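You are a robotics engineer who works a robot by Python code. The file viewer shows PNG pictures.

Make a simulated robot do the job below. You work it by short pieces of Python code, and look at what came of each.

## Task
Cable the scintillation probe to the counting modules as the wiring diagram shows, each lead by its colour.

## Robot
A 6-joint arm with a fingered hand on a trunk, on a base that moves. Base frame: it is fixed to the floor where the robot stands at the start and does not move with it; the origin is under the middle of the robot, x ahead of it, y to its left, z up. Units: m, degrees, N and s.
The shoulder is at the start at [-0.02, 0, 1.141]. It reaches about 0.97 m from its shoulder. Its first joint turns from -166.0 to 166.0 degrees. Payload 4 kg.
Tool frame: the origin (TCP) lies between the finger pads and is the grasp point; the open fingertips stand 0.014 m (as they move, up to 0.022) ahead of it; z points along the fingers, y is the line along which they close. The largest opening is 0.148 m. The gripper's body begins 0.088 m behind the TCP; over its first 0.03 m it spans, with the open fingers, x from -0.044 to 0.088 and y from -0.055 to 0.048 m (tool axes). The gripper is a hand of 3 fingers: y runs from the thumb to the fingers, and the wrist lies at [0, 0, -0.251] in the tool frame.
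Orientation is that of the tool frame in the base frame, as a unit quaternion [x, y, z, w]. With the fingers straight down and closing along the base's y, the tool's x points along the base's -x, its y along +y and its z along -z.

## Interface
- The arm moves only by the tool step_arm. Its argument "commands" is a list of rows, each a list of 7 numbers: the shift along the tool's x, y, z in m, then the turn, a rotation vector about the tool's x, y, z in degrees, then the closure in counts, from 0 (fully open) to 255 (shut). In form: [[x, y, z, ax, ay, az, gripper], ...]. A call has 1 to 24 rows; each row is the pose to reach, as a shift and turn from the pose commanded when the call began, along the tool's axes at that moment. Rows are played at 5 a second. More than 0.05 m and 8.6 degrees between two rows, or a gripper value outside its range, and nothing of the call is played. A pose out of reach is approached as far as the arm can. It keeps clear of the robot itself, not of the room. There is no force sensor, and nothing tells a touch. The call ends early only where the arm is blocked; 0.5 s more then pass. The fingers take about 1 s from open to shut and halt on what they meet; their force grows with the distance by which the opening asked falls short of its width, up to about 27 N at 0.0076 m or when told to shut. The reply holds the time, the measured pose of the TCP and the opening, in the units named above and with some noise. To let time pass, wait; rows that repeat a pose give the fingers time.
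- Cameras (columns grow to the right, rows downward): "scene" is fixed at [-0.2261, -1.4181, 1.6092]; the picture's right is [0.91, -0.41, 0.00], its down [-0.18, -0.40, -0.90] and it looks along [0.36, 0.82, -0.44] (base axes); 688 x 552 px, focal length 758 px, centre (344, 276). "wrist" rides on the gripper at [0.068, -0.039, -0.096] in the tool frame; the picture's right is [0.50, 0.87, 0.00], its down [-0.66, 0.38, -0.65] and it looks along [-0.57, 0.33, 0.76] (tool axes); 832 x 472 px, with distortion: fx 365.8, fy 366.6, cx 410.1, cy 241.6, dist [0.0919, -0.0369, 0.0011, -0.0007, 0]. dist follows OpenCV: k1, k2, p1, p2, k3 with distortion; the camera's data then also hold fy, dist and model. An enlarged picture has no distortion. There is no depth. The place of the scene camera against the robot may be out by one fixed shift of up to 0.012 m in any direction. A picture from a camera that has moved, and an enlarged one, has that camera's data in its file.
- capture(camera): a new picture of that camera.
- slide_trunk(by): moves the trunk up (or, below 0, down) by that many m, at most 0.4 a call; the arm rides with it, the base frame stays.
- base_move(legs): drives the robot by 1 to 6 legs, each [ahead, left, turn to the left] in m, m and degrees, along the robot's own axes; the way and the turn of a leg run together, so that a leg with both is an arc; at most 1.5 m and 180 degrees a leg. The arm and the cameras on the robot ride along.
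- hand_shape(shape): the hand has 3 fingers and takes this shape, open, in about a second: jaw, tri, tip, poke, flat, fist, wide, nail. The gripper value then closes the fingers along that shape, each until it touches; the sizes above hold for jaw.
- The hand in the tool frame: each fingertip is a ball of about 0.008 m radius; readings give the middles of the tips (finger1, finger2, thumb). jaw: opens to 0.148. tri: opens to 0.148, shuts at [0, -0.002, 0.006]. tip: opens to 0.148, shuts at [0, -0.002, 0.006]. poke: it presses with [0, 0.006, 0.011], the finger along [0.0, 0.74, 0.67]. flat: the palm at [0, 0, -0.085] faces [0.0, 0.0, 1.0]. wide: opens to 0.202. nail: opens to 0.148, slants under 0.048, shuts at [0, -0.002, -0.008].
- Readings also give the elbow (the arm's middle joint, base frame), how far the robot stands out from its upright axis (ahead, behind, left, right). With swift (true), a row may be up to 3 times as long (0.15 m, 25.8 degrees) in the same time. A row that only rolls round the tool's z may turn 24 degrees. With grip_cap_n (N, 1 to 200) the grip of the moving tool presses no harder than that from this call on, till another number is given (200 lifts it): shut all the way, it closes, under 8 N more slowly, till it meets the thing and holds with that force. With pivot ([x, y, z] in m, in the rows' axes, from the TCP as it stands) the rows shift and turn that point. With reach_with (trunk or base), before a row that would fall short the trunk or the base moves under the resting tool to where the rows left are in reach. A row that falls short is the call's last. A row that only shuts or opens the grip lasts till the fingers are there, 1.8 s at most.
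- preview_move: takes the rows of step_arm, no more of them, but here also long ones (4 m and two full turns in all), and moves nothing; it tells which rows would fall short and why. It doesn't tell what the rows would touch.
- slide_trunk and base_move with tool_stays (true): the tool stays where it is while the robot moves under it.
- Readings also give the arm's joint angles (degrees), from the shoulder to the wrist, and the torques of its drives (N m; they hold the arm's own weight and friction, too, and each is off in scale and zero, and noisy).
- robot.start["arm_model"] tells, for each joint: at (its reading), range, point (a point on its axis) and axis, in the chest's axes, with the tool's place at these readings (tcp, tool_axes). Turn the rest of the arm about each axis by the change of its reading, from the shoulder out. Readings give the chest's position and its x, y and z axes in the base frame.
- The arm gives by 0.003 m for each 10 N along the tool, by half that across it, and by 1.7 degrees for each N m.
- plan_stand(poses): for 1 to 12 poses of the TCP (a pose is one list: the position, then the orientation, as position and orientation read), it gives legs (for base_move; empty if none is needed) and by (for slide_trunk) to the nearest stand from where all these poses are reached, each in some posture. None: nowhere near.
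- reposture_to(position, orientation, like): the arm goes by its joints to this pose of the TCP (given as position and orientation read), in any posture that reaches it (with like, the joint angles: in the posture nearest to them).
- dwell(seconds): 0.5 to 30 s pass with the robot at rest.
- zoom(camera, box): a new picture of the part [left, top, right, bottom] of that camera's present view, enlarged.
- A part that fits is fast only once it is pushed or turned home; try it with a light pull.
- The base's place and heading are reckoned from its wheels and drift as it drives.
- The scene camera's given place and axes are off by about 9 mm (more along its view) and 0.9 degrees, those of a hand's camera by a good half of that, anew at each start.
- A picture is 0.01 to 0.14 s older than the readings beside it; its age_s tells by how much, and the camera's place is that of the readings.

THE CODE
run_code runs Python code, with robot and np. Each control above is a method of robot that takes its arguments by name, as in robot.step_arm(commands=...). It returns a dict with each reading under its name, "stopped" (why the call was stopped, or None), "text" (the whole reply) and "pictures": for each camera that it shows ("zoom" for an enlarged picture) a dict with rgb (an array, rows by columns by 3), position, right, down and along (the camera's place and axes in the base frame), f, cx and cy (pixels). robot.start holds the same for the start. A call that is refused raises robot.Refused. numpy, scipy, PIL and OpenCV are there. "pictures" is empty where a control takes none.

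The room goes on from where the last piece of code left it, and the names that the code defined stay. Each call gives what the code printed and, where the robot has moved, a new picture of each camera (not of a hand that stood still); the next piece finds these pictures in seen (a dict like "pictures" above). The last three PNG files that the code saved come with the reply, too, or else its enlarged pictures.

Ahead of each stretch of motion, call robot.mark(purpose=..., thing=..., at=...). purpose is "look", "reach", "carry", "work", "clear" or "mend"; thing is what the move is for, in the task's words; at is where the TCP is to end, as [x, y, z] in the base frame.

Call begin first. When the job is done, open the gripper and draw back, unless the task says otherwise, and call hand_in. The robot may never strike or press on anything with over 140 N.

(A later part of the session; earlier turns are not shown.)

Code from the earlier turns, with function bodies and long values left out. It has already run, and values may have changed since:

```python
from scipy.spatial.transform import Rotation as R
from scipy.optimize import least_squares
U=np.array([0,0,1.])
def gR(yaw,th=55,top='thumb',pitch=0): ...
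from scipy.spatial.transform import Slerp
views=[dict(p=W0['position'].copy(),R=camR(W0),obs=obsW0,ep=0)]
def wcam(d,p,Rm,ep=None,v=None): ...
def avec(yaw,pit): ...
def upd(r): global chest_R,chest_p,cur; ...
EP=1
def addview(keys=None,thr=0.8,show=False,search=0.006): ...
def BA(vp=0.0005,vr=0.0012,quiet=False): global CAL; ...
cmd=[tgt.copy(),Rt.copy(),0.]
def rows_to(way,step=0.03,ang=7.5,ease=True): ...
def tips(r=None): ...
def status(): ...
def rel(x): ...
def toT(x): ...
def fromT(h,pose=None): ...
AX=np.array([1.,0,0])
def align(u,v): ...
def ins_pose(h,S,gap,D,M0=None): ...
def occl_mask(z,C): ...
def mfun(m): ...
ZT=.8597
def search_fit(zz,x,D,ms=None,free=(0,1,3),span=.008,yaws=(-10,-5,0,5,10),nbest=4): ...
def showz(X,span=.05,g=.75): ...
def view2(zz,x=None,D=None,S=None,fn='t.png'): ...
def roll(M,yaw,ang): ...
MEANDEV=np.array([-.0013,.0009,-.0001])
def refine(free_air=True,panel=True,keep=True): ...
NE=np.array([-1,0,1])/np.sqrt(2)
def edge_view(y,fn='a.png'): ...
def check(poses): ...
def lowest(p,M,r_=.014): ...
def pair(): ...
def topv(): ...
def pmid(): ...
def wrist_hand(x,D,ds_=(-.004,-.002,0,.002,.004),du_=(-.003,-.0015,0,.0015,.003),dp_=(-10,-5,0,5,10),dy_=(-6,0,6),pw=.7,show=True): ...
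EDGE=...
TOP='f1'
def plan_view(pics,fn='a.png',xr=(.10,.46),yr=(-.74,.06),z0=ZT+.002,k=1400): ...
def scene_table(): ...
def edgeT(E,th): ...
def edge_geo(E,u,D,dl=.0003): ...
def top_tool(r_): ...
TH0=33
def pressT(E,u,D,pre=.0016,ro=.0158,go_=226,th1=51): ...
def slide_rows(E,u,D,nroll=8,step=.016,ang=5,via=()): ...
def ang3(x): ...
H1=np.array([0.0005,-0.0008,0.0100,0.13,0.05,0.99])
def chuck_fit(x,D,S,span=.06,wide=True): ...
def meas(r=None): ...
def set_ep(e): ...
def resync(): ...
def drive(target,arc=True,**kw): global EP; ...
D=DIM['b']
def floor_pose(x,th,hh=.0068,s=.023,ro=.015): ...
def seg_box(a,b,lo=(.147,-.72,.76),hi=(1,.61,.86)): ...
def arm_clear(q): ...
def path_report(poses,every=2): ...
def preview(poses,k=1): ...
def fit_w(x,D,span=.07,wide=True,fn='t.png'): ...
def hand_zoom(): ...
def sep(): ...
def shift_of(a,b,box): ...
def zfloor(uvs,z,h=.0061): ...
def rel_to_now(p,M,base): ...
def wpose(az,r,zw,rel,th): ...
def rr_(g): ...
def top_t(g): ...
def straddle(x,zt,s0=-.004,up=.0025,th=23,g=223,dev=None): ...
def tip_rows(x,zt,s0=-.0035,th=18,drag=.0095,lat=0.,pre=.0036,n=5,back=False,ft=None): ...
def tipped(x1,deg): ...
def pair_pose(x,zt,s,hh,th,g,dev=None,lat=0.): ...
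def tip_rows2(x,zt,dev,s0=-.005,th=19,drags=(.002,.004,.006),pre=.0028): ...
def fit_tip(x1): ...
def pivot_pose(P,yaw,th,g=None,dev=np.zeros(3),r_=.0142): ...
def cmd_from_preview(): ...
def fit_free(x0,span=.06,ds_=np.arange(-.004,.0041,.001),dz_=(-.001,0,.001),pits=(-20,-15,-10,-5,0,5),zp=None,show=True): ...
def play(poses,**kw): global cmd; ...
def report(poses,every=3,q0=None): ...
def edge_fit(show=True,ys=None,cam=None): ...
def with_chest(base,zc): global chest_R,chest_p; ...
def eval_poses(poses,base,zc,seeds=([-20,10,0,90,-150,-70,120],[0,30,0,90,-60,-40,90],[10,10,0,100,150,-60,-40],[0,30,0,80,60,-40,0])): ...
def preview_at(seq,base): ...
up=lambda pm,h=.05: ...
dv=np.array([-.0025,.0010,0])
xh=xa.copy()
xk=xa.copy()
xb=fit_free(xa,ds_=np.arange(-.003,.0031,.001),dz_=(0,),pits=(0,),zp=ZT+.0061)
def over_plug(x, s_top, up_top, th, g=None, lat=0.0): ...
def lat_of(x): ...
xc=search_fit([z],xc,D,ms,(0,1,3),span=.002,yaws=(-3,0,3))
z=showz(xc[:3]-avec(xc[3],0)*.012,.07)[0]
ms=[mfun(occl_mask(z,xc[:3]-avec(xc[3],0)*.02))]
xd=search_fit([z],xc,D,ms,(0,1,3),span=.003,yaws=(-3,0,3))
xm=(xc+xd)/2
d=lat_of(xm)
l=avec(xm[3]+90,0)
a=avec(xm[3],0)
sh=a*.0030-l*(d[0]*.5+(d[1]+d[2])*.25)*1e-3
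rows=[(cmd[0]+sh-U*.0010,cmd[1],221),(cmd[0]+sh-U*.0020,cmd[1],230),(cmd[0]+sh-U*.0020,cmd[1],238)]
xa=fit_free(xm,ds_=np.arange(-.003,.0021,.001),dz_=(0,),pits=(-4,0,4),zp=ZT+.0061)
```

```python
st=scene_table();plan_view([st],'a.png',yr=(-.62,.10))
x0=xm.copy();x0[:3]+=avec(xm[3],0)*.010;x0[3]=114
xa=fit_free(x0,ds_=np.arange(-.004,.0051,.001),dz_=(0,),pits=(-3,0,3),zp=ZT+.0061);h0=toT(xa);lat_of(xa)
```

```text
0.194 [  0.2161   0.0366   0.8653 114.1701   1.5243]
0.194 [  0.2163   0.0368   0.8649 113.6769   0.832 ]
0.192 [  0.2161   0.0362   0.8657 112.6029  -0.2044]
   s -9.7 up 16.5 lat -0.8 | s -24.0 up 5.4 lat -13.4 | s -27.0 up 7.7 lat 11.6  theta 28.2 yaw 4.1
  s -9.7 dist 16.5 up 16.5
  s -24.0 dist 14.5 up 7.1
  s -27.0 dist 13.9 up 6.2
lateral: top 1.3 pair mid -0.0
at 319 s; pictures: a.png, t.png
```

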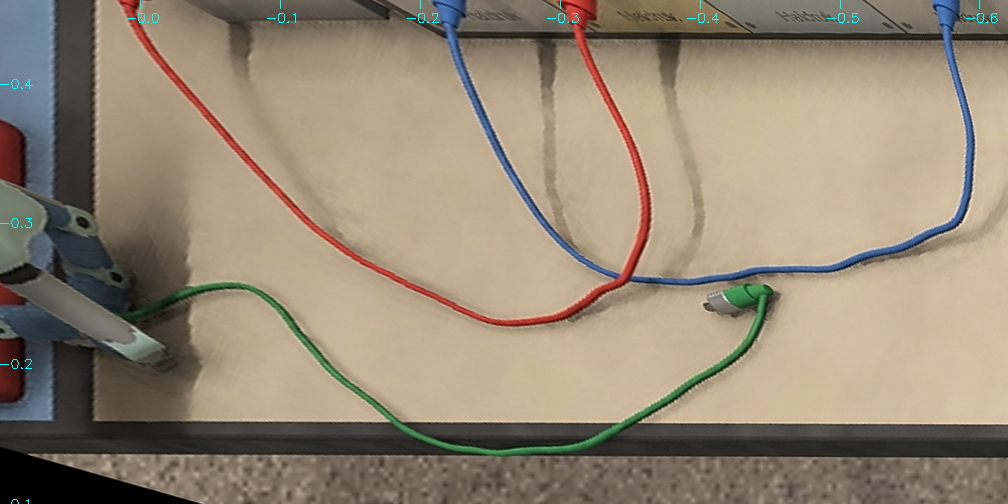

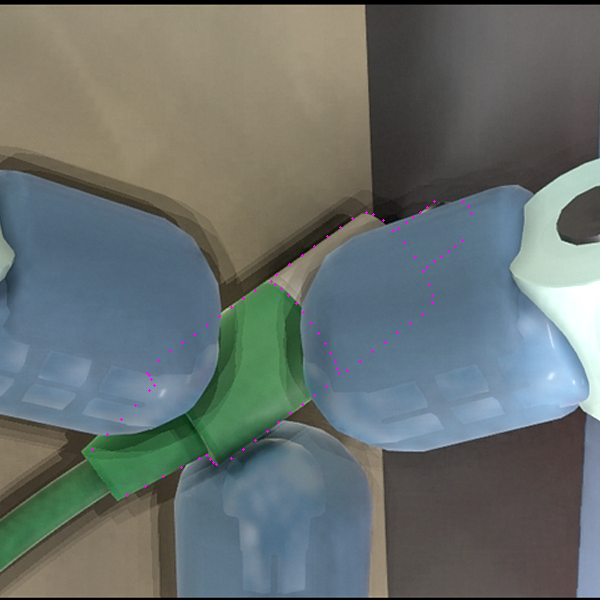

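```python
xk=np.r_[xa[:2],ZT+.0061,114,0];dv=np.array([-.0003,.0006,.0003])
rows=[(cmd[0],cmd[1],222),pair_pose(xk,ZT,-.0205,.0118,30,222,dv),pair_pose(xk,ZT,-.0200,.0095,30,226,dv),pair_pose(xk,ZT,-.0200,.0085,30,238,dv)];print(np.round([(r_[0]-cmd[0])*1e3 for r_ in rows],1))
r=play(rows,grip_cap_n=4);status()
xa=fit_free(xk,ds_=np.arange(-.004,.0041,.001),dz_=(0,),pits=(-3,0,3),zp=ZT+.0061);h0=toT(xa);lat_of(xa)
```

```text
[[ 0.   0.   0. ]
 [-2.4 10.2  2.5]
 [-2.4 10.2 -0.1]
 [-1.8  8.9 -2. ]]
t 321.1 p [0.2202 0.0281 0.8656] err mm [-0.5  1.8  1.2] deg [-0.42 -0.05  0.04] w 0.0148 stopped None
dev mm [-0.5  1.8  1.2] deg [-0.42 -0.05  0.04] w 0.0148 tq [-0.87, -12.51, -0.23, -7.5, 0.11, -0.06, -0.1]
 r [12.8 13.8 13.6] z [-9.  -9.2 -8.6] world [[0.217, 0.034, 0.8798], [0.2354, 0.0233, 0.8701], [0.2134, 0.0142, 0.8699]]
0.215 [  0.2177   0.0335   0.8659 113.6778  -0.3429]
0.215 [  0.2177   0.0335   0.8659 113.6381  -0.4046]
0.215 [  0.2177   0.0335   0.8659 113.6702  -0.3666]
   s 0.7 up 13.9 lat 0.3 | s -16.5 up 4.0 lat -12.1 | s -16.0 up 4.0 lat 11.7  theta 29.9 yaw 0.4
  s 0.7 dist 13.9 up 13.9
  s -16.5 dist 12.8 up 4.1
  s -16.0 dist 12.4 up 3.9
lateral: top 0.5 pair mid -0.2
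at 321 s; pictures: scene, wrist, t.png
```

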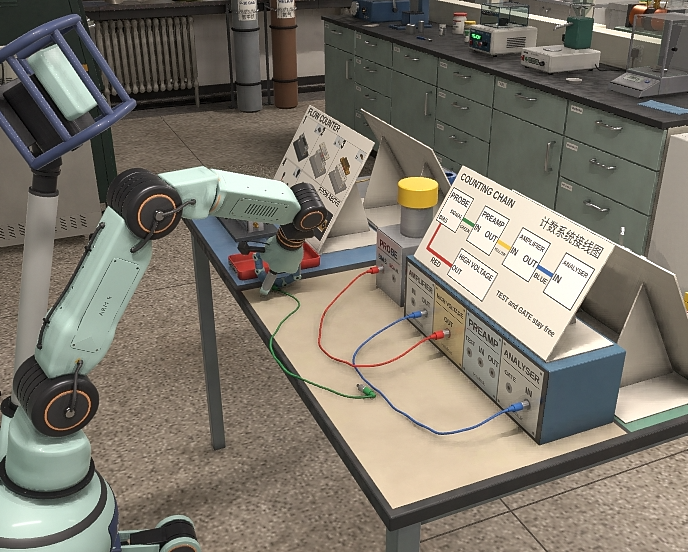

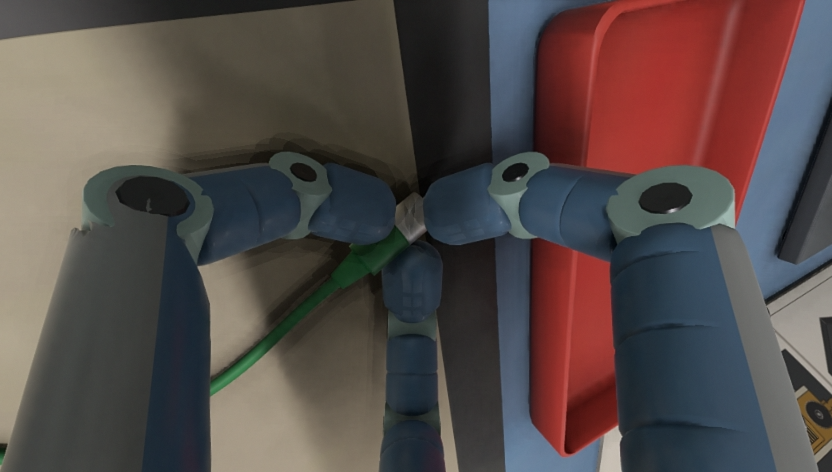

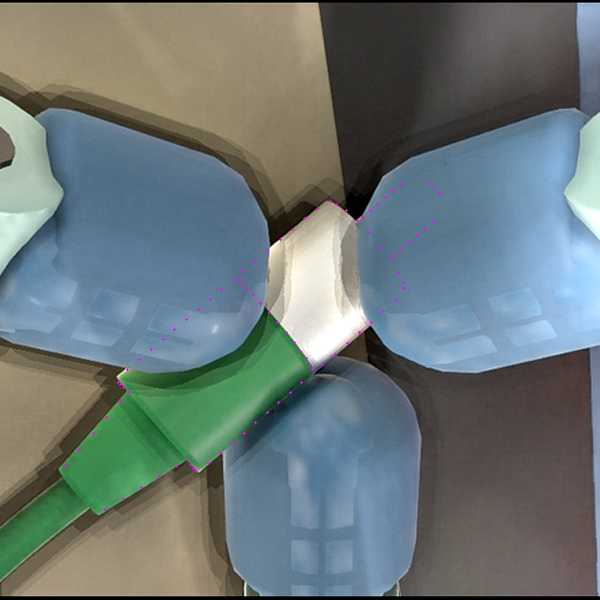

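```python
xk=np.r_[xa[:2],ZT+.0061,113.7,0];dv=np.array([-.0006,.0020,.0003])
rows=[(cmd[0]+U*.0025,cmd[1],222),pair_pose(xk,ZT,-.0222,.0120,31,222,dv),pair_pose(xk,ZT,-.0222,.0105,31,229,dv),pair_pose(xk,ZT,-.0222,.0092,31,238,dv)];print(np.round([(r_[0]-cmd[0])*1e3 for r_ in rows],1))
r=play(rows,grip_cap_n=4);status()
xa=fit_free(xk,ds_=np.arange(-.004,.0041,.001),dz_=(0,),pits=(-3,0,3),zp=ZT+.0061);h0=toT(xa);lat_of(xa)
```

```text
[[ 0.   0.   2.5]
 [ 1.9 -4.7  4.8]
 [ 2.3 -5.5  2.8]
 [ 2.7 -6.5  0.9]]
t 322.4 p [0.2236 0.0217 0.866 ] err mm [0.1 1.9 0.8] deg [ 0.08  0.04 -0.1 ] w 0.0137 stopped None
dev mm [0.1 1.9 0.8] deg [ 0.08  0.04 -0.1 ] w 0.0137 tq [-0.37, -12.85, 0.02, -7.6, 0.07, -0.33, -0.03]
 r [12.1 13.8 14.4] z [-10.5  -9.2  -9.4] world [[0.2216, 0.0263, 0.8813], [0.2388, 0.0166, 0.8703], [0.2164, 0.0067, 0.8705]]
0.227 [  0.2177   0.0318   0.866  113.0147  -1.8101]
0.226 [  0.2185   0.0331   0.8638 115.3169   0.5349]
0.224 [  0.2178   0.0318   0.866  113.0647  -1.7385]
   s -7.1 up 15.1 lat -1.6 | s -22.3 up 3.4 lat -13.5 | s -22.7 up 3.9 lat 11.0  theta 32.9 yaw 0.6
  s -7.1 dist 15.2 up 15.1
  s -22.3 dist 13.9 up 3.6
  s -22.7 dist 11.7 up 3.8
lateral: top -1.4 pair mid -1.2
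at 322 s; pictures: scene, wrist, t.png
```

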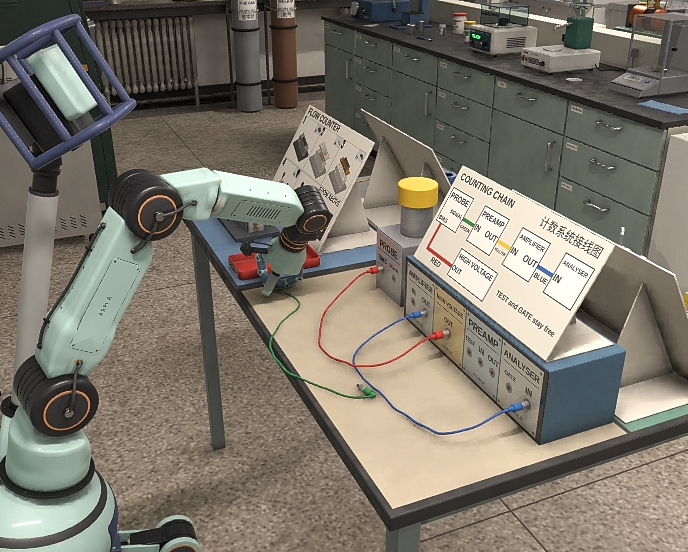

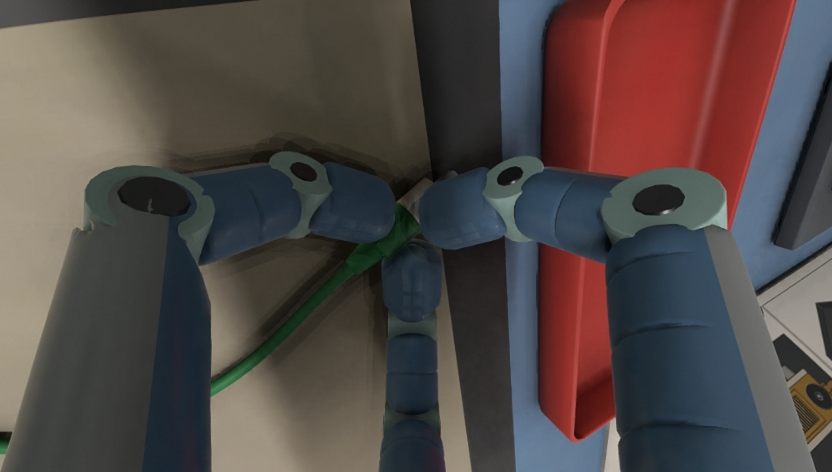

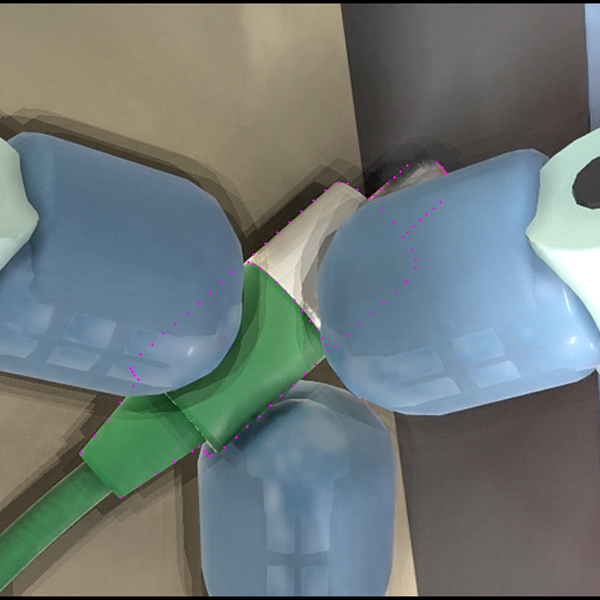

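```python
E=EDGE['front+'];YP=.040;DEV=np.array([-.0010,.0012,0.])
rows=slide_rows(E,YP,D,nroll=5,step=.016,ang=5);print(len(rows));Q=check(rows);preview(rows)
robot.mark(purpose='carry',thing='green plug to the table edge for a firm grip',at=rows[-1][0].tolist())
r=play(rows,grip_cap_n=3.5);status()
xw=wrist_hand(fromT(h0),D,ds_=(-.002,0,.002),du_=(-.003,-.0015,0,.0015),dp_=(-10,-5,0,5),dy_=(-10,-5,0,5,10))
B,e,n,inw=edge_geo(E,YP,D);print('plug axis at pair - B',np.round((xw[:3]-avec(*xw[3:])*.021-B)*1e3,1),'pair mid - B',np.round((pmid()[0]-B)*1e3,1));edge_view(YP,'b.png')
```

```text
12
end q [ -32.  -17.  133. -132.  -16.  121.] margin [132.  67.  14.  11.  38.  22.] min|j6| 16.0 max step 12.0
12 every row is in reach
fingertips at the last pose, as now bent (base frame): [[0.143, 0.054, 0.88], [0.159, 0.039, 0.877], [0.138, 0.038, 0.863]]
t 325.4 p [0.1488 0.0508 0.8677] err mm [-0.5  1.7  0.5] deg [-0.28 -0.11  0.01] w 0.0131 stopped None
dev mm [-0.5  1.7  0.5] deg [-0.28 -0.11  0.01] w 0.0131 tq [0.22, -5.75, -0.03, -8.32, 0.0, 0.24, -0.01]
 r [12.1 14.9 14.1] z [-10.5  -9.5 -10. ] world [[0.1405, 0.0554, 0.8806], [0.1575, 0.0397, 0.8783], [0.1362, 0.0393, 0.8649]]
in hand [ 0.1491  0.0632  0.8651 92.2867 -3.436 ] score 0.226
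   s -8.4 up 17.4 lat 1.0 | s -24.6 up 7.0 lat -12.0 | s -23.3 up 4.9 lat 13.0  theta 34.3 yaw -3.8
plug axis at pair - B [1.3 2.2 0.5] pair mid - B [-1.7 -0.5  5.8]
at 325 s; pictures: scene, wrist, a.png, b.png
```

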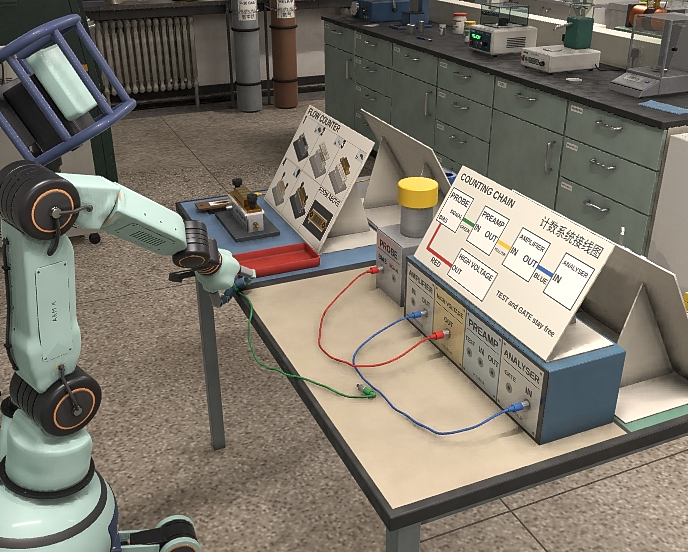

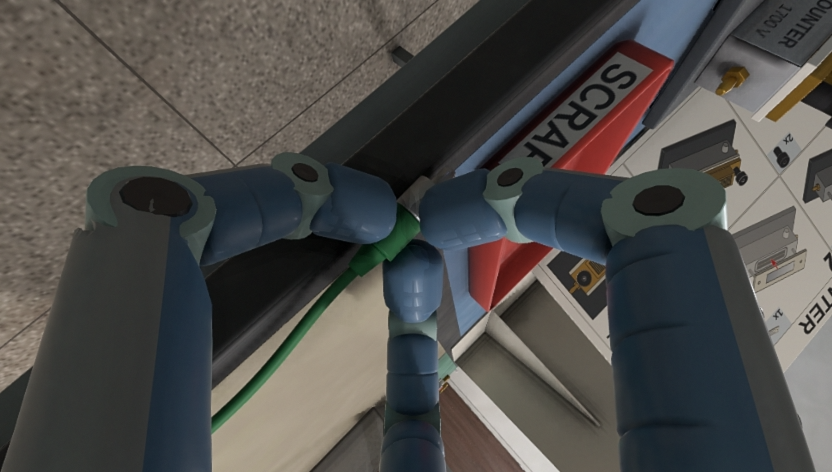

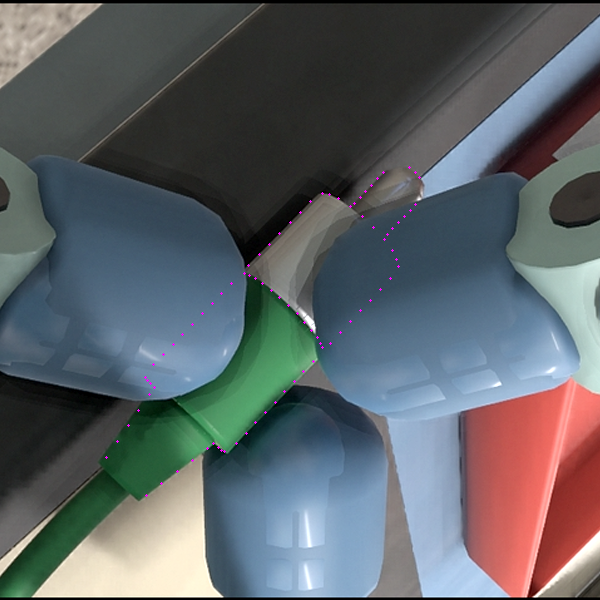

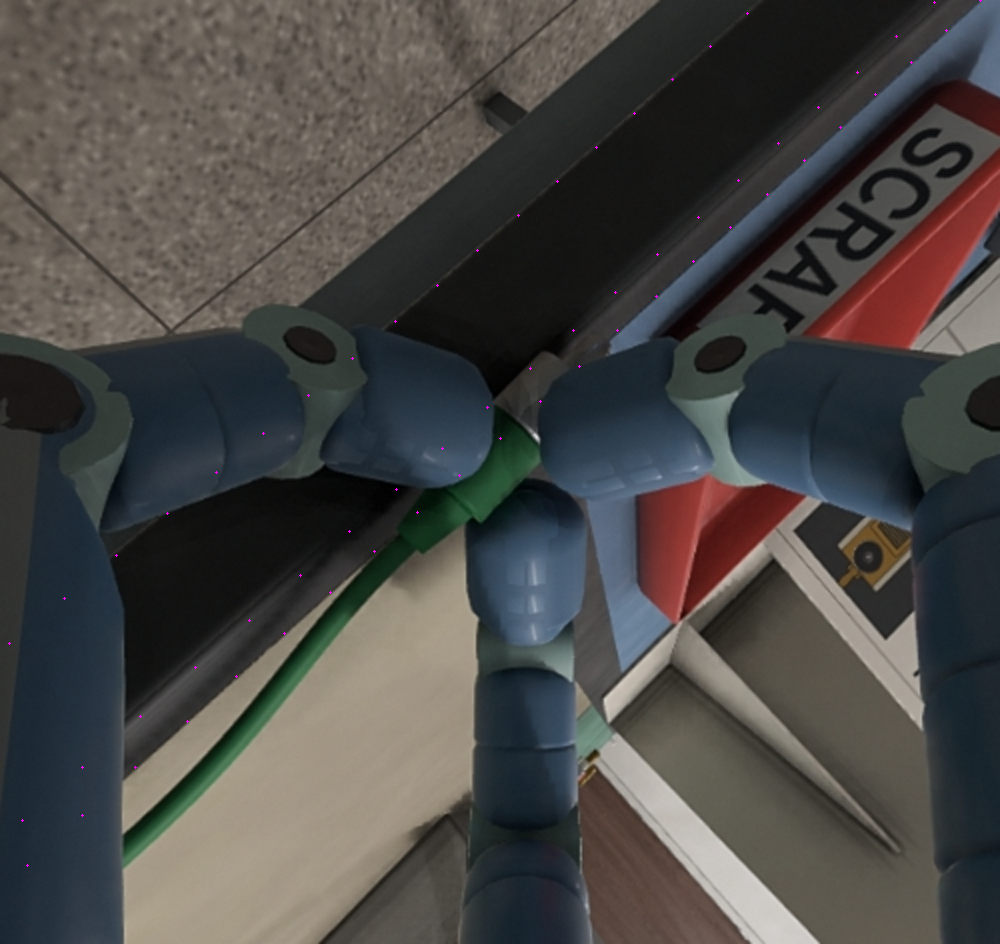

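```python
DEV=meas()[0]-cmd[0]
rows=[(p+inw*.0005,M,g) for p,M,g in pressT(E,YP,D,pre=.0011,th1=54)];rows+=[(rows[-1][0],rows[-1][1],255)]
print(np.round([(r_[0]-cmd[0])*1e3 for r_ in rows],1));Q=check(rows);preview(rows)
```

```text
[[ 0.6 -0.5 -2.4]
 [ 1.9 -0.5 -4.4]
 [ 2.3 -0.5 -5.1]
 [ 2.8  0.7 -5.8]
 [ 3.2  1.9 -6.4]
 [ 3.4  3.2 -6.7]
 [ 3.4  3.2 -6.7]]
end q [-15.  -9. 134. -91. -46.  70.] margin [132.  67.  12.  33.  69.  53.] min|j6| 16.0 max step 27.0
7 every row is in reach
fingertips at the last pose, as now bent (base frame): [[0.146, 0.051, 0.874], [0.165, 0.041, 0.868], [0.144, 0.041, 0.854]]
at 325 s; pictures: scene, wrist
```

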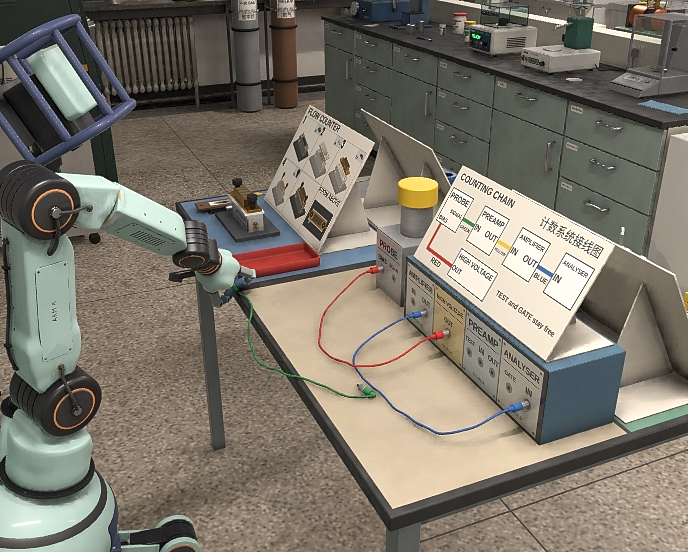

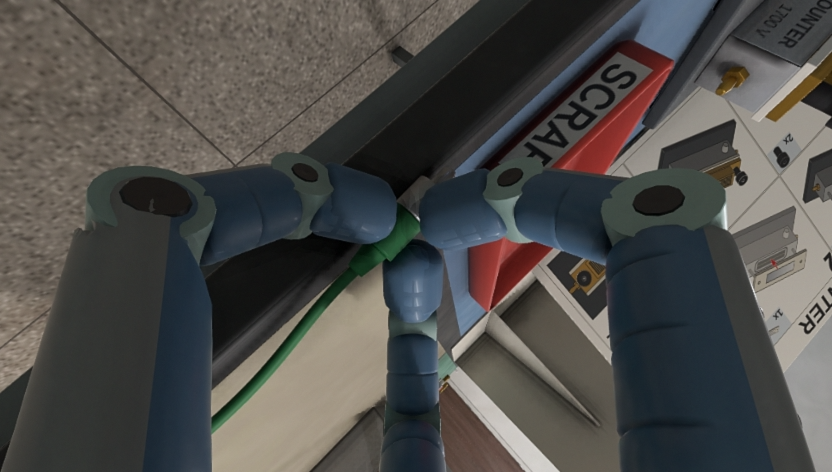

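```python
def pressT2(E,u,D,pre=.0011,ro=.0158,go_=226,ths=(35.5,39,43.5,48.5,54)):
    rows=pressT(E,u,D,pre=pre,ro=ro,go_=go_)[:3];B,e,n,inw=edge_geo(E,u,D);p1,M,_=rows[-1];tf=p1+DEV+M@top_tool(ro)
    for th in ths:
        Mu=edgeT(E,th);rows.append((tf-e*.007*np.radians(th-TH0)-Mu@top_tool(ro)-DEV,Mu,go_))
    return rows
rows=[(p+inw*.0005,M,g) for p,M,g in pressT2(E,YP,D)];rows+=[(rows[-1][0],rows[-1][1],255)];Q=check(rows)
robot.mark(purpose='reach',thing='green plug: grip with all three fingers',at=rows[-1][0].tolist())
r=play(rows,grip_cap_n=8);status()
zz=showz(tips().mean(0),.08);view2(zz)
```

```text
end q [-15.  -9. 134. -91. -46.  70.] margin [132.  67.  12.  33.  69.  53.] min|j6| 16.0 max step 12.0
t 328.2 p [0.1496 0.0541 0.8613] err mm [-3.1  1.7  0.8] deg [-0.08  0.05 -0.18] w 0.0162 stopped None
dev mm [-3.1  1.7  0.8] deg [-0.08  0.05 -0.18] w 0.0162 tq [0.79, -6.74, -0.01, -7.26, 0.41, 0.49, -0.07]
 r [13.4 13.2 14.1] z [ -9.5 -10.5 -10. ] world [[0.1411, 0.0544, 0.8753], [0.1587, 0.0419, 0.8685], [0.1394, 0.0418, 0.8548]]
at 328 s; pictures: scene, wrist, t.png
```

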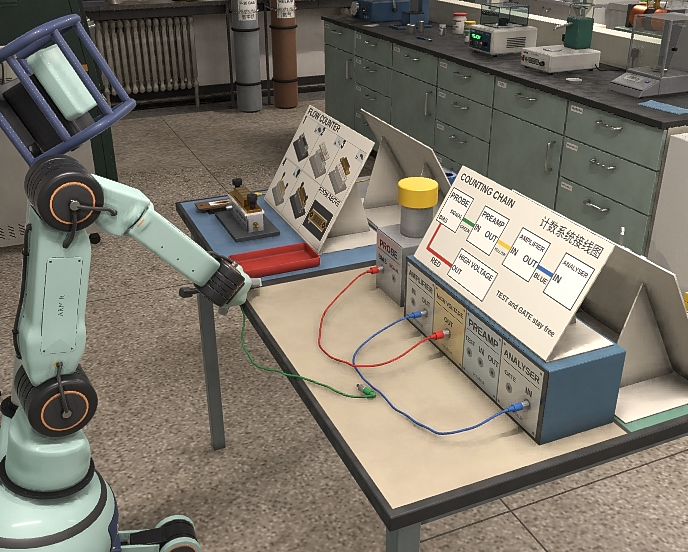

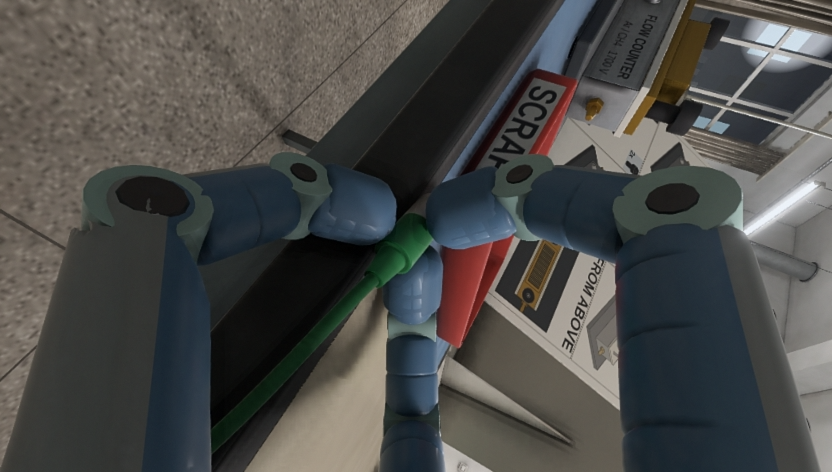

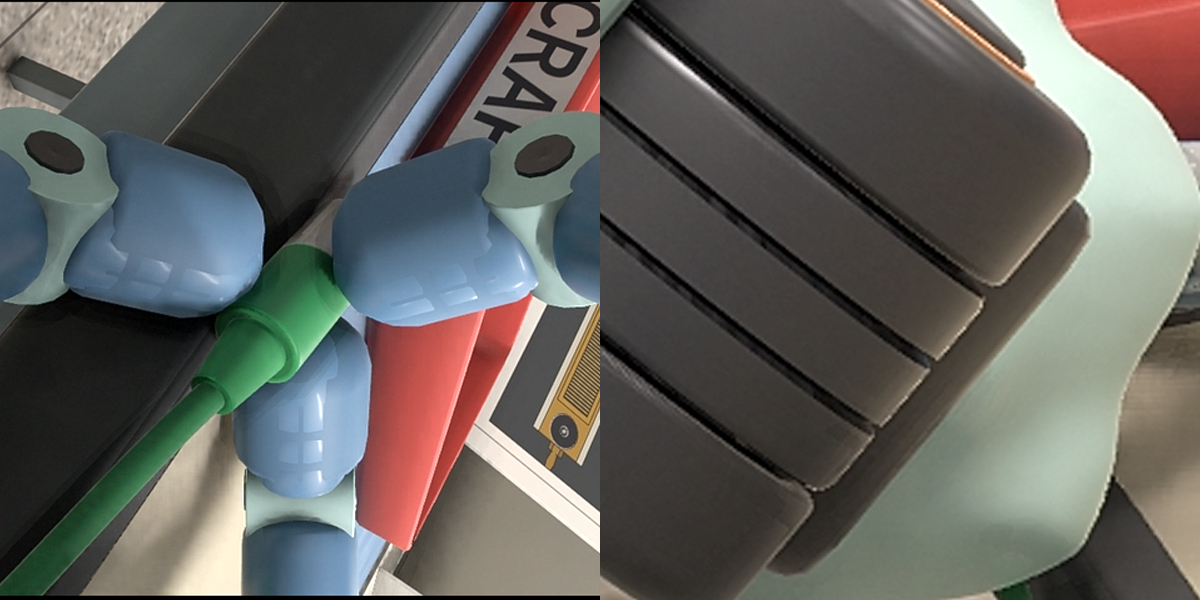

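```python
p,M,g=cmd;rows=[(p+NE*.005,M,g),(p+NE*.012+U*.003,M,g)]
robot.mark(purpose='carry',thing='green plug to PROBE SIGNAL',at=(CAL['F']['signal']-AX*.035).tolist())
r=play(rows,grip_cap_n=8);status()
xh=fromT(np.r_[H1[:3]+[0,0,.001],.35,.18,.92]/np.r_[1,1,1,[np.linalg.norm([.35,.18,.92])]*3])
xw=wrist_hand(xh,D,ds_=(-.004,-.002,0,.002,.004),du_=(-.002,0,.002),dp_=(-15,-10,-5,0,5,10,15),dy_=(-6,0,6),pw=.3);hN=toT(xw);ang3(xw);print(hN)
```

```text
t 329.2 p [0.1426 0.0535 0.8713] err mm [-1.7  1.2 -0.6] deg [-0.09  0.09 -0.27] w 0.0134 stopped None
dev mm [-1.7  1.2 -0.6] deg [-0.09  0.09 -0.27] w 0.0134 tq [0.2, -6.86, -0.03, -7.56, 0.26, -0.8, -0.02]
 r [11.8 14.2 12.7] z [-11.2  -8.7  -9.5] world [[0.133, 0.0515, 0.8843], [0.1532, 0.043, 0.8788], [0.1336, 0.0417, 0.8655]]
in hand [  0.1333   0.0588   0.8732 109.2194   2.101 ] score 0.137
   s -6.4 up 11.5 lat -1.0 | s -21.2 up 1.7 lat -14.9 | s -16.5 up -5.2 lat 7.2  theta 41.1 yaw -15.2
  angles f1-f2 79 f2-th 151 th-f1 131
[ 0.0108 -0.0017  0.0002  0.7605  0.1366  0.6349]
at 329 s; pictures: scene, wrist, a.png
```

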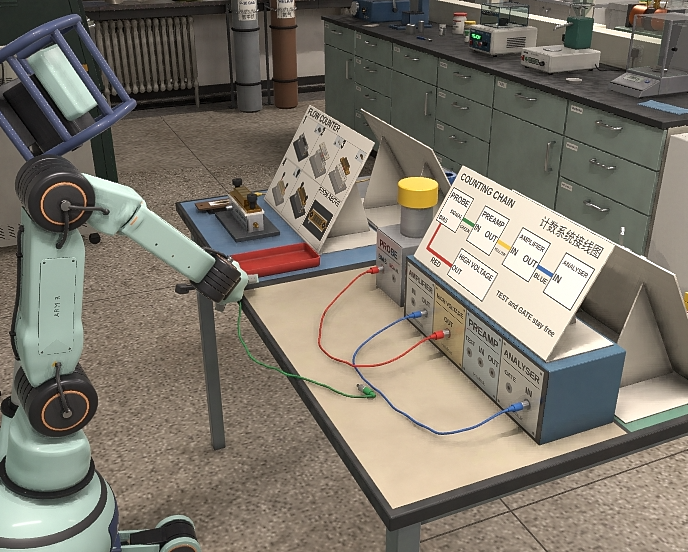

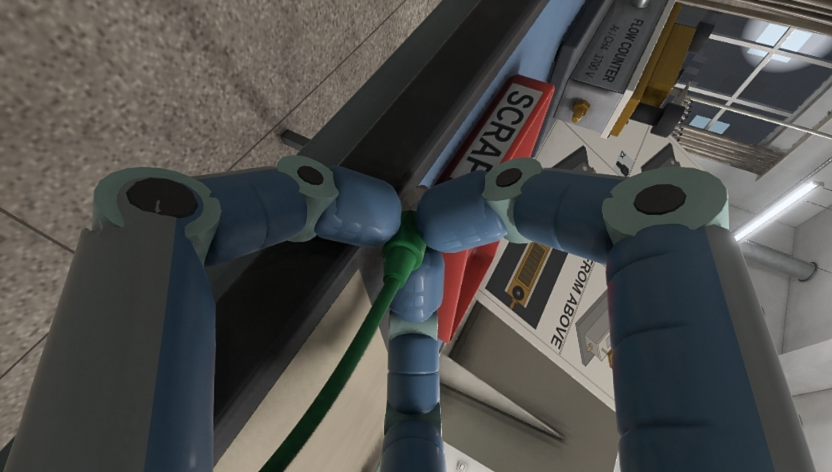

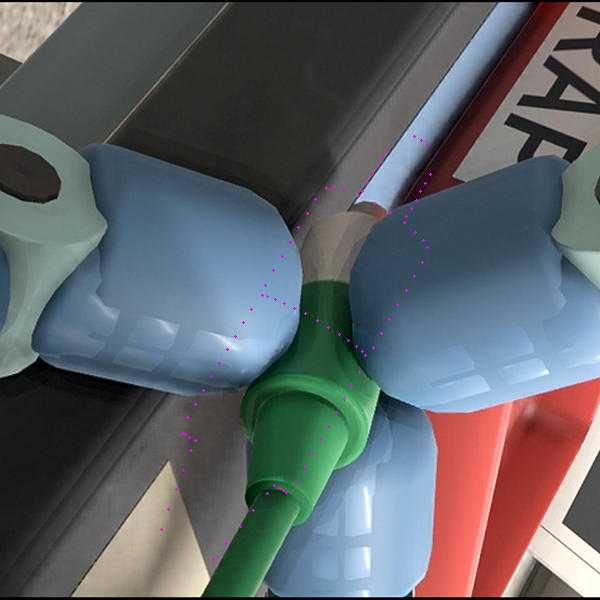

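```python
S=CAL['F']['signal'];DEV=np.array([-.002,.001,-.0001])
pi_,Mi=ins_pose(H1,S,.014,D,gR(0,80,'f1'));pi_=pi_-DEV
way=[(np.array([.165,.025,.915]),roll(gR(78,60,'f1'),78,-24),255),(np.array([.235,-.05,.955]),roll(gR(45,70,'f1'),45,-8),255),(np.array([.33,-.125,.945]),gR(10,78,'f1'),255),(pi_-AX*.03+U*.005,Mi,255),(pi_,Mi,255)]
rows=rows_to(way,step=.035,ang=7.8);print(len(rows));report(rows,2);preview(rows)
```

```text
15
0 [0.153 0.04  0.895] [-13. -13. 133. -95. -47.  82.] 0.0 {}
2 [0.175 0.013 0.925] [ -9. -16. 132. -94. -49.  94.] 0.0 {}
4 [ 0.203 -0.018  0.946] [ -5. -17. 132. -87. -47. 100.] 0.0 {}
6 [ 0.235 -0.05   0.955] [ -4. -17. 132. -77. -42. 105.] 0.0 {}
8 [ 0.272 -0.084  0.953] [ -6. -16. 134. -52. -35.  91.] 0.0 {}
10 [ 0.312 -0.115  0.948] [-10. -11. 133. -20. -33.  70.] 0.0 {}
12 [ 0.359 -0.14   0.932] [-13.  -3. 128.   6. -40.  53.] 0.0001 {}
14 [ 0.415 -0.146  0.916] [-14.   7. 119.  14. -43.  47.] 0.0 {'f1tip': 12, 'f2tip': 16, 'thtip': 15}
15 every row is in reach
fingertips at the last pose, as now bent (base frame): [[0.407, -0.146, 0.929], [0.406, -0.158, 0.912], [0.406, -0.135, 0.911]]
at 329 s; pictures: scene, wrist
```

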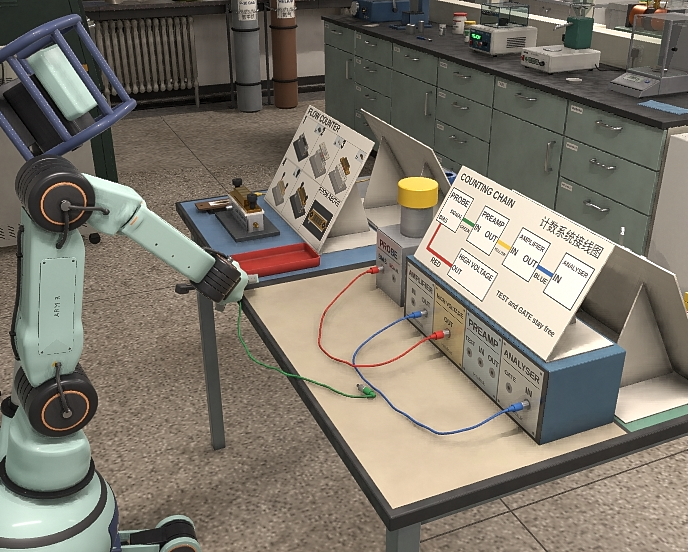

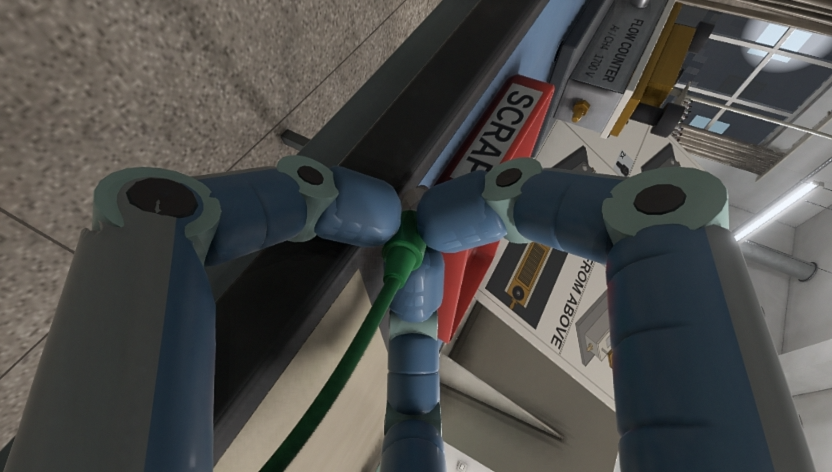

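```python
r=play(rows,grip_cap_n=15);status()
addview(show=True,search=.006);v=views.pop();print({k:np.round(o,3) for k,o in v['obs'].items()})
zz=showz(S-AX*.02,.09);view2(zz,fromT(H1),D,S)
```

```text
t 332.8 p [ 0.4125 -0.1456  0.9158] err mm [-2.1  0.3 -0. ] deg [-0.14  0.15  0.27] w 0.0092 stopped None
dev mm [-2.1  0.3 -0. ] deg [-0.14  0.15  0.27] w 0.0092 tq [0.01, -11.91, -0.15, -7.92, -0.28, -1.28, -0.05]
 r [10.  12.8 11.4] z [-10.   -8.6  -9.3] world [[0.404, -0.1457, 0.9271], [0.403, -0.1568, 0.911], [0.4027, -0.1354, 0.9117]]
view ['signal', 'amp_in', 's_amp_br', 's_pre_bl']
{'signal': array([ 0.022, -0.21 ]), 'amp_in': array([0.287, 0.257]), 's_amp_br': array([0.224, 0.425]), 's_pre_bl': array([0.35 , 0.562])}
at 333 s; pictures: scene, wrist, v.png, t.png
```

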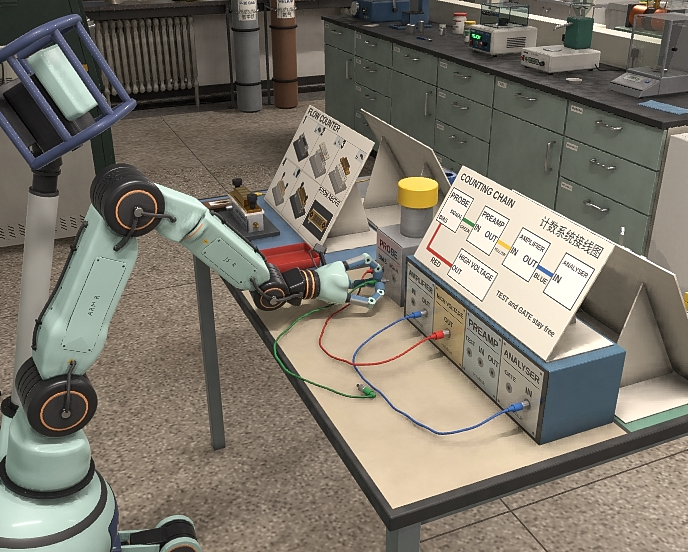

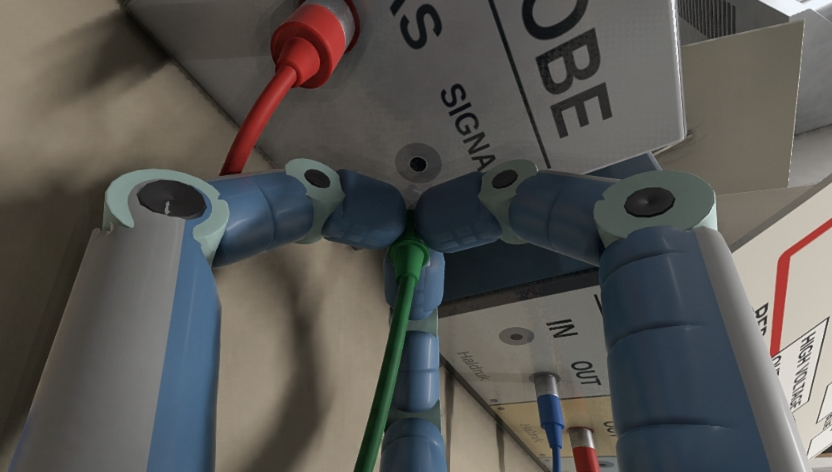

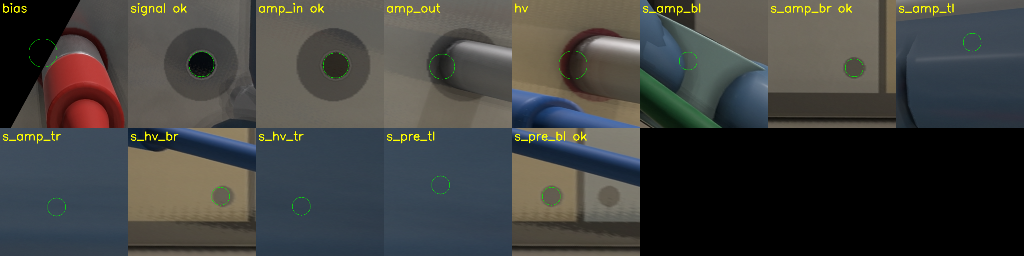

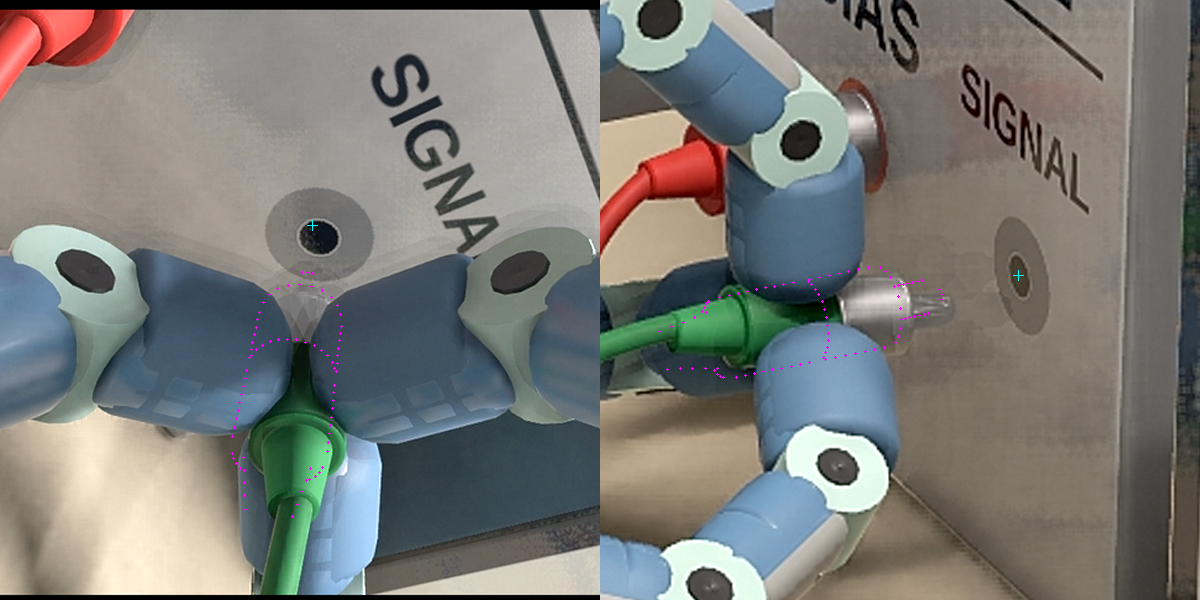

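```python
def cal_epoch(vs,edge=None,sig=(.004,.004,.006)):
    e0=CAL['e'][EP].copy();C2=dict(CAL);C2['e']=dict(CAL['e'])
    def res(u):
        C2['e'][EP]=u[:3];r=[]
        for i,v in enumerate(vs):
            c=u[3+6*i:9+6*i];pp,Rm=wcam(C2,v['p'],v['R'],EP);X=np.array([CAL['F'][a] for a in v['obs']]);ob=np.array(list(v['obs'].values()));dep=np.linalg.norm(X-pp,axis=1)[:,None]
            Y=(X-pp-c[:3])@(R.from_rotvec(c[3:]).as_matrix()@Rm);r+=list(((Y[:,:2]/Y[:,2:]-ob)*dep).ravel()/.00015)+list(c[:3]/.0005)+list(c[3:]/.001)
        if edge is not None:r.append((u[0]-u[2]*edge[0]-edge[1])/.0006)
        return np.r_[r,(u[:3]-e0)/np.array(sig)]
    s=least_squares(res,np.r_[e0,np.zeros(6*len(vs))],x_scale='jac');print('e',np.round(s.x[:3]*1e3,2),'c',np.round(s.x[3:]*1e3,2),'rms',np.sqrt(np.mean(s.fun**2)).round(2));return s.x[:3]
e=cal_epoch([v],edge=(0.0,-.0012));set_ep(e);print(MEANDEV,meas()[0]-cmd[0])
refine(free_air=False)
x,zz=chuck_fit(fromT(H1),D,S);hN=toT(x);print(hN)
```

```text
e [  1.97   7.96 -14.62] c [ 2.15  0.36 -1.7  -9.05 -0.71 -1.34] rms 5.18
[-0.0013  0.0009 -0.0001] [-0.0021  0.0004 -0.    ]
view ['signal', 'amp_in']
corr mm [ 0.12  0.23 -0.42] deg [-0.01  0.01  0.01] rms 0.728 dev [-2.   0.6 -0.4]
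fit [ 0.4246 -0.1449  0.9128 -1.7113 -6.1012] 0.165
   s -20.6 up 11.8 lat 1.0 | s -19.7 up -4.4 lat -10.1 | s -20.4 up -3.8 lat 11.2  theta 88.0 yaw -0.1
  angles f1-f2 118 f2-th 138 th-f1 104
tip - socket mm [-12.06  -1.01  -2.46] yaw,pitch [-1.7 -6.1]
[-0.0014  0.0005  0.011   0.0305  0.0156  0.9994]
at 333 s; pictures: t.png
```

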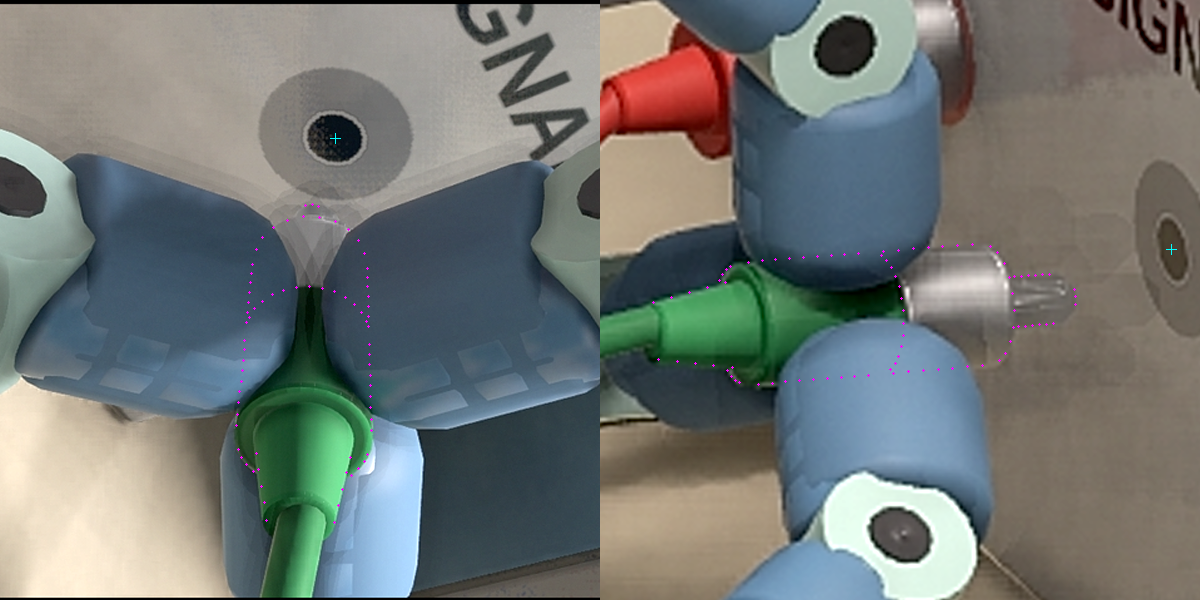

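```python
if views and views[-1]['ep']==EP:views.pop()
v['obs']['s_hv_br']=v['obs'].pop('s_pre_bl');set_ep([-.00145,0,0])
e=cal_epoch([v],edge=(0.0,-.0012));set_ep(e);vS=v
refine(free_air=False,keep=False)
x,zz=chuck_fit(fromT(hN),D,S,wide=False);hN=toT(x);print(hN)
```

```text
e [-1.06  0.58  2.99] c [ 0.1   0.01 -0.21  0.4   0.01  0.04] rms 0.29
view ['signal', 'amp_in', 's_amp_br', 's_hv_br']
corr mm [ 0.12 -0.01 -0.23] deg [ 0.02 -0.   -0.  ] rms 0.046 dev [-2.   0.3 -0.3]
fit [ 0.4243 -0.1452  0.9129 -1.1821 -6.5095] 0.164
   s -20.8 up 11.7 lat 1.0 | s -19.7 up -4.4 lat -10.2 | s -20.6 up -3.8 lat 11.2  theta 88.5 yaw 0.4
  angles f1-f2 118 f2-th 138 th-f1 104
tip - socket mm [-12.35  -1.22  -2.46] yaw,pitch [-1.2 -6.5]
[-0.0016  0.0006  0.0111  0.0201  0.019   0.9996]
at 333 s; pictures: t.png
```

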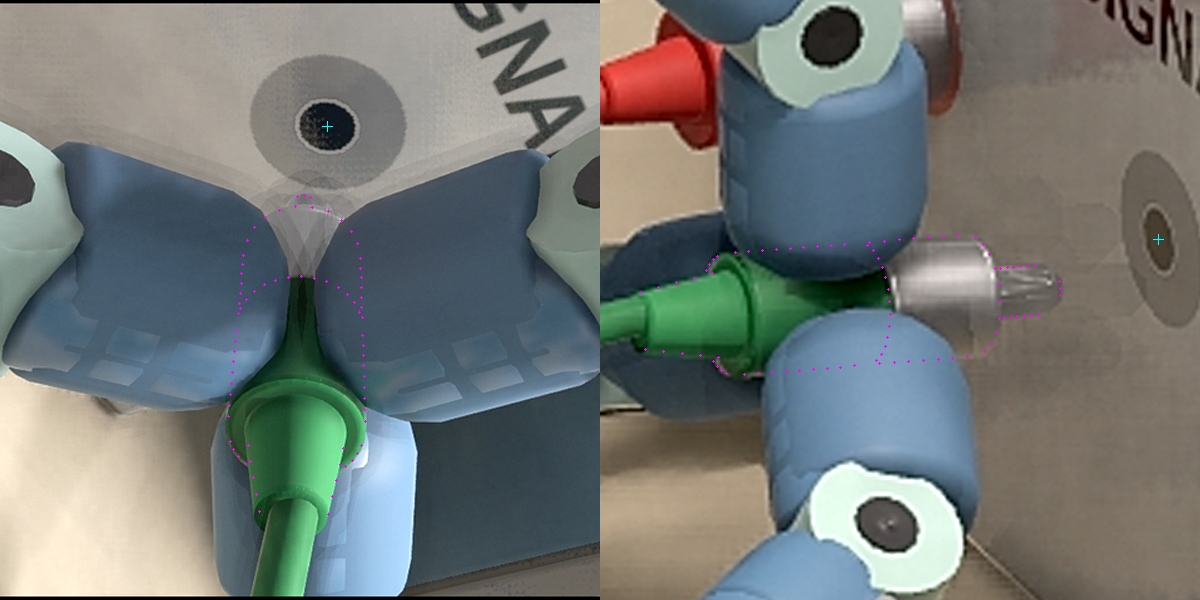

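```python
def to_gap2(h,S,gap,D,pit=0.,n=3):
    A=avec(0,pit);p,M=meas();M2=align(M@h[3:],A)@M;p2=S-AX*gap-A*D['Lp']-M2@h[:3]
    Mc=M2@M.T@cmd[1];pc=cmd[0]+p2-p;sl=Slerp([0,1],R.from_matrix([cmd[1],Mc]));out=[]
    for i in range(1,n+1):
        u=i/n;v=min(1,u*2);out.append((cmd[0]+(pc-cmd[0])*np.array([u,v,v]),sl(v).as_matrix(),cmd[2]))
    return out
rows=to_gap2(hN,S,.0028,D,pit=-2.5);print(lowest(*rows[-1][:2]),np.round((rows[-1][0]-cmd[0])*1e3,1))
robot.mark(purpose='work',thing='green plug into PROBE SIGNAL',at=(S-AX*.011).tolist())
r=play(rows,grip_cap_n=15);status();refine(free_air=False,keep=False)
x,zz=chuck_fit(fromT(hN),D,S,wide=False);hN=toT(x);tq0=np.array(cur['joint torques'])
```

```text
{'f1tip': 62, 'f1k1': 78, 'f1k2': 98, 'f2tip': 41, 'f2k1': 29, 'f2k2': 20, 'thtip': 41, 'thk1': 29, 'thk2': 20, 'cam': 87, 'palm': 20, 'wrist': 16} [9.3 0.8 1.1]
t 333.7 p [ 0.4233 -0.1434  0.9171] err mm [-1.5 -0.1  0.2] deg [-0.18  0.17  0.08] w 0.0078 stopped None
dev mm [-1.5 -0.1  0.2] deg [-0.18  0.17  0.08] w 0.0078 tq [0.03, -12.23, 0.16, -7.98, -0.29, -1.48, 0.01]
 r [10.9 13.7 11.4] z [-10.2  -8.4  -9.3] world [[0.4139, -0.1445, 0.9286], [0.4145, -0.1559, 0.9121], [0.4136, -0.1334, 0.9123]]
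view ['amp_in', 's_amp_br']
corr mm [-0.21 -0.07 -0.36] deg [ 0.04 -0.    0.01] rms 0.038 dev [-1.7 -0.1 -0.2]
fit [ 0.4339 -0.1444  0.9156 -0.8645 -1.8182] 0.181
   s -20.6 up 12.0 lat -0.5 | s -19.2 up -4.5 lat -11.8 | s -20.5 up -4.3 lat 10.6  theta 87.8 yaw 1.1
  angles f1-f2 108 f2-th 137 th-f1 115
tip - socket mm [-2.7  -0.28  0.95] yaw,pitch [-0.9 -1.8]
at 334 s; pictures: scene, wrist, t.png
```

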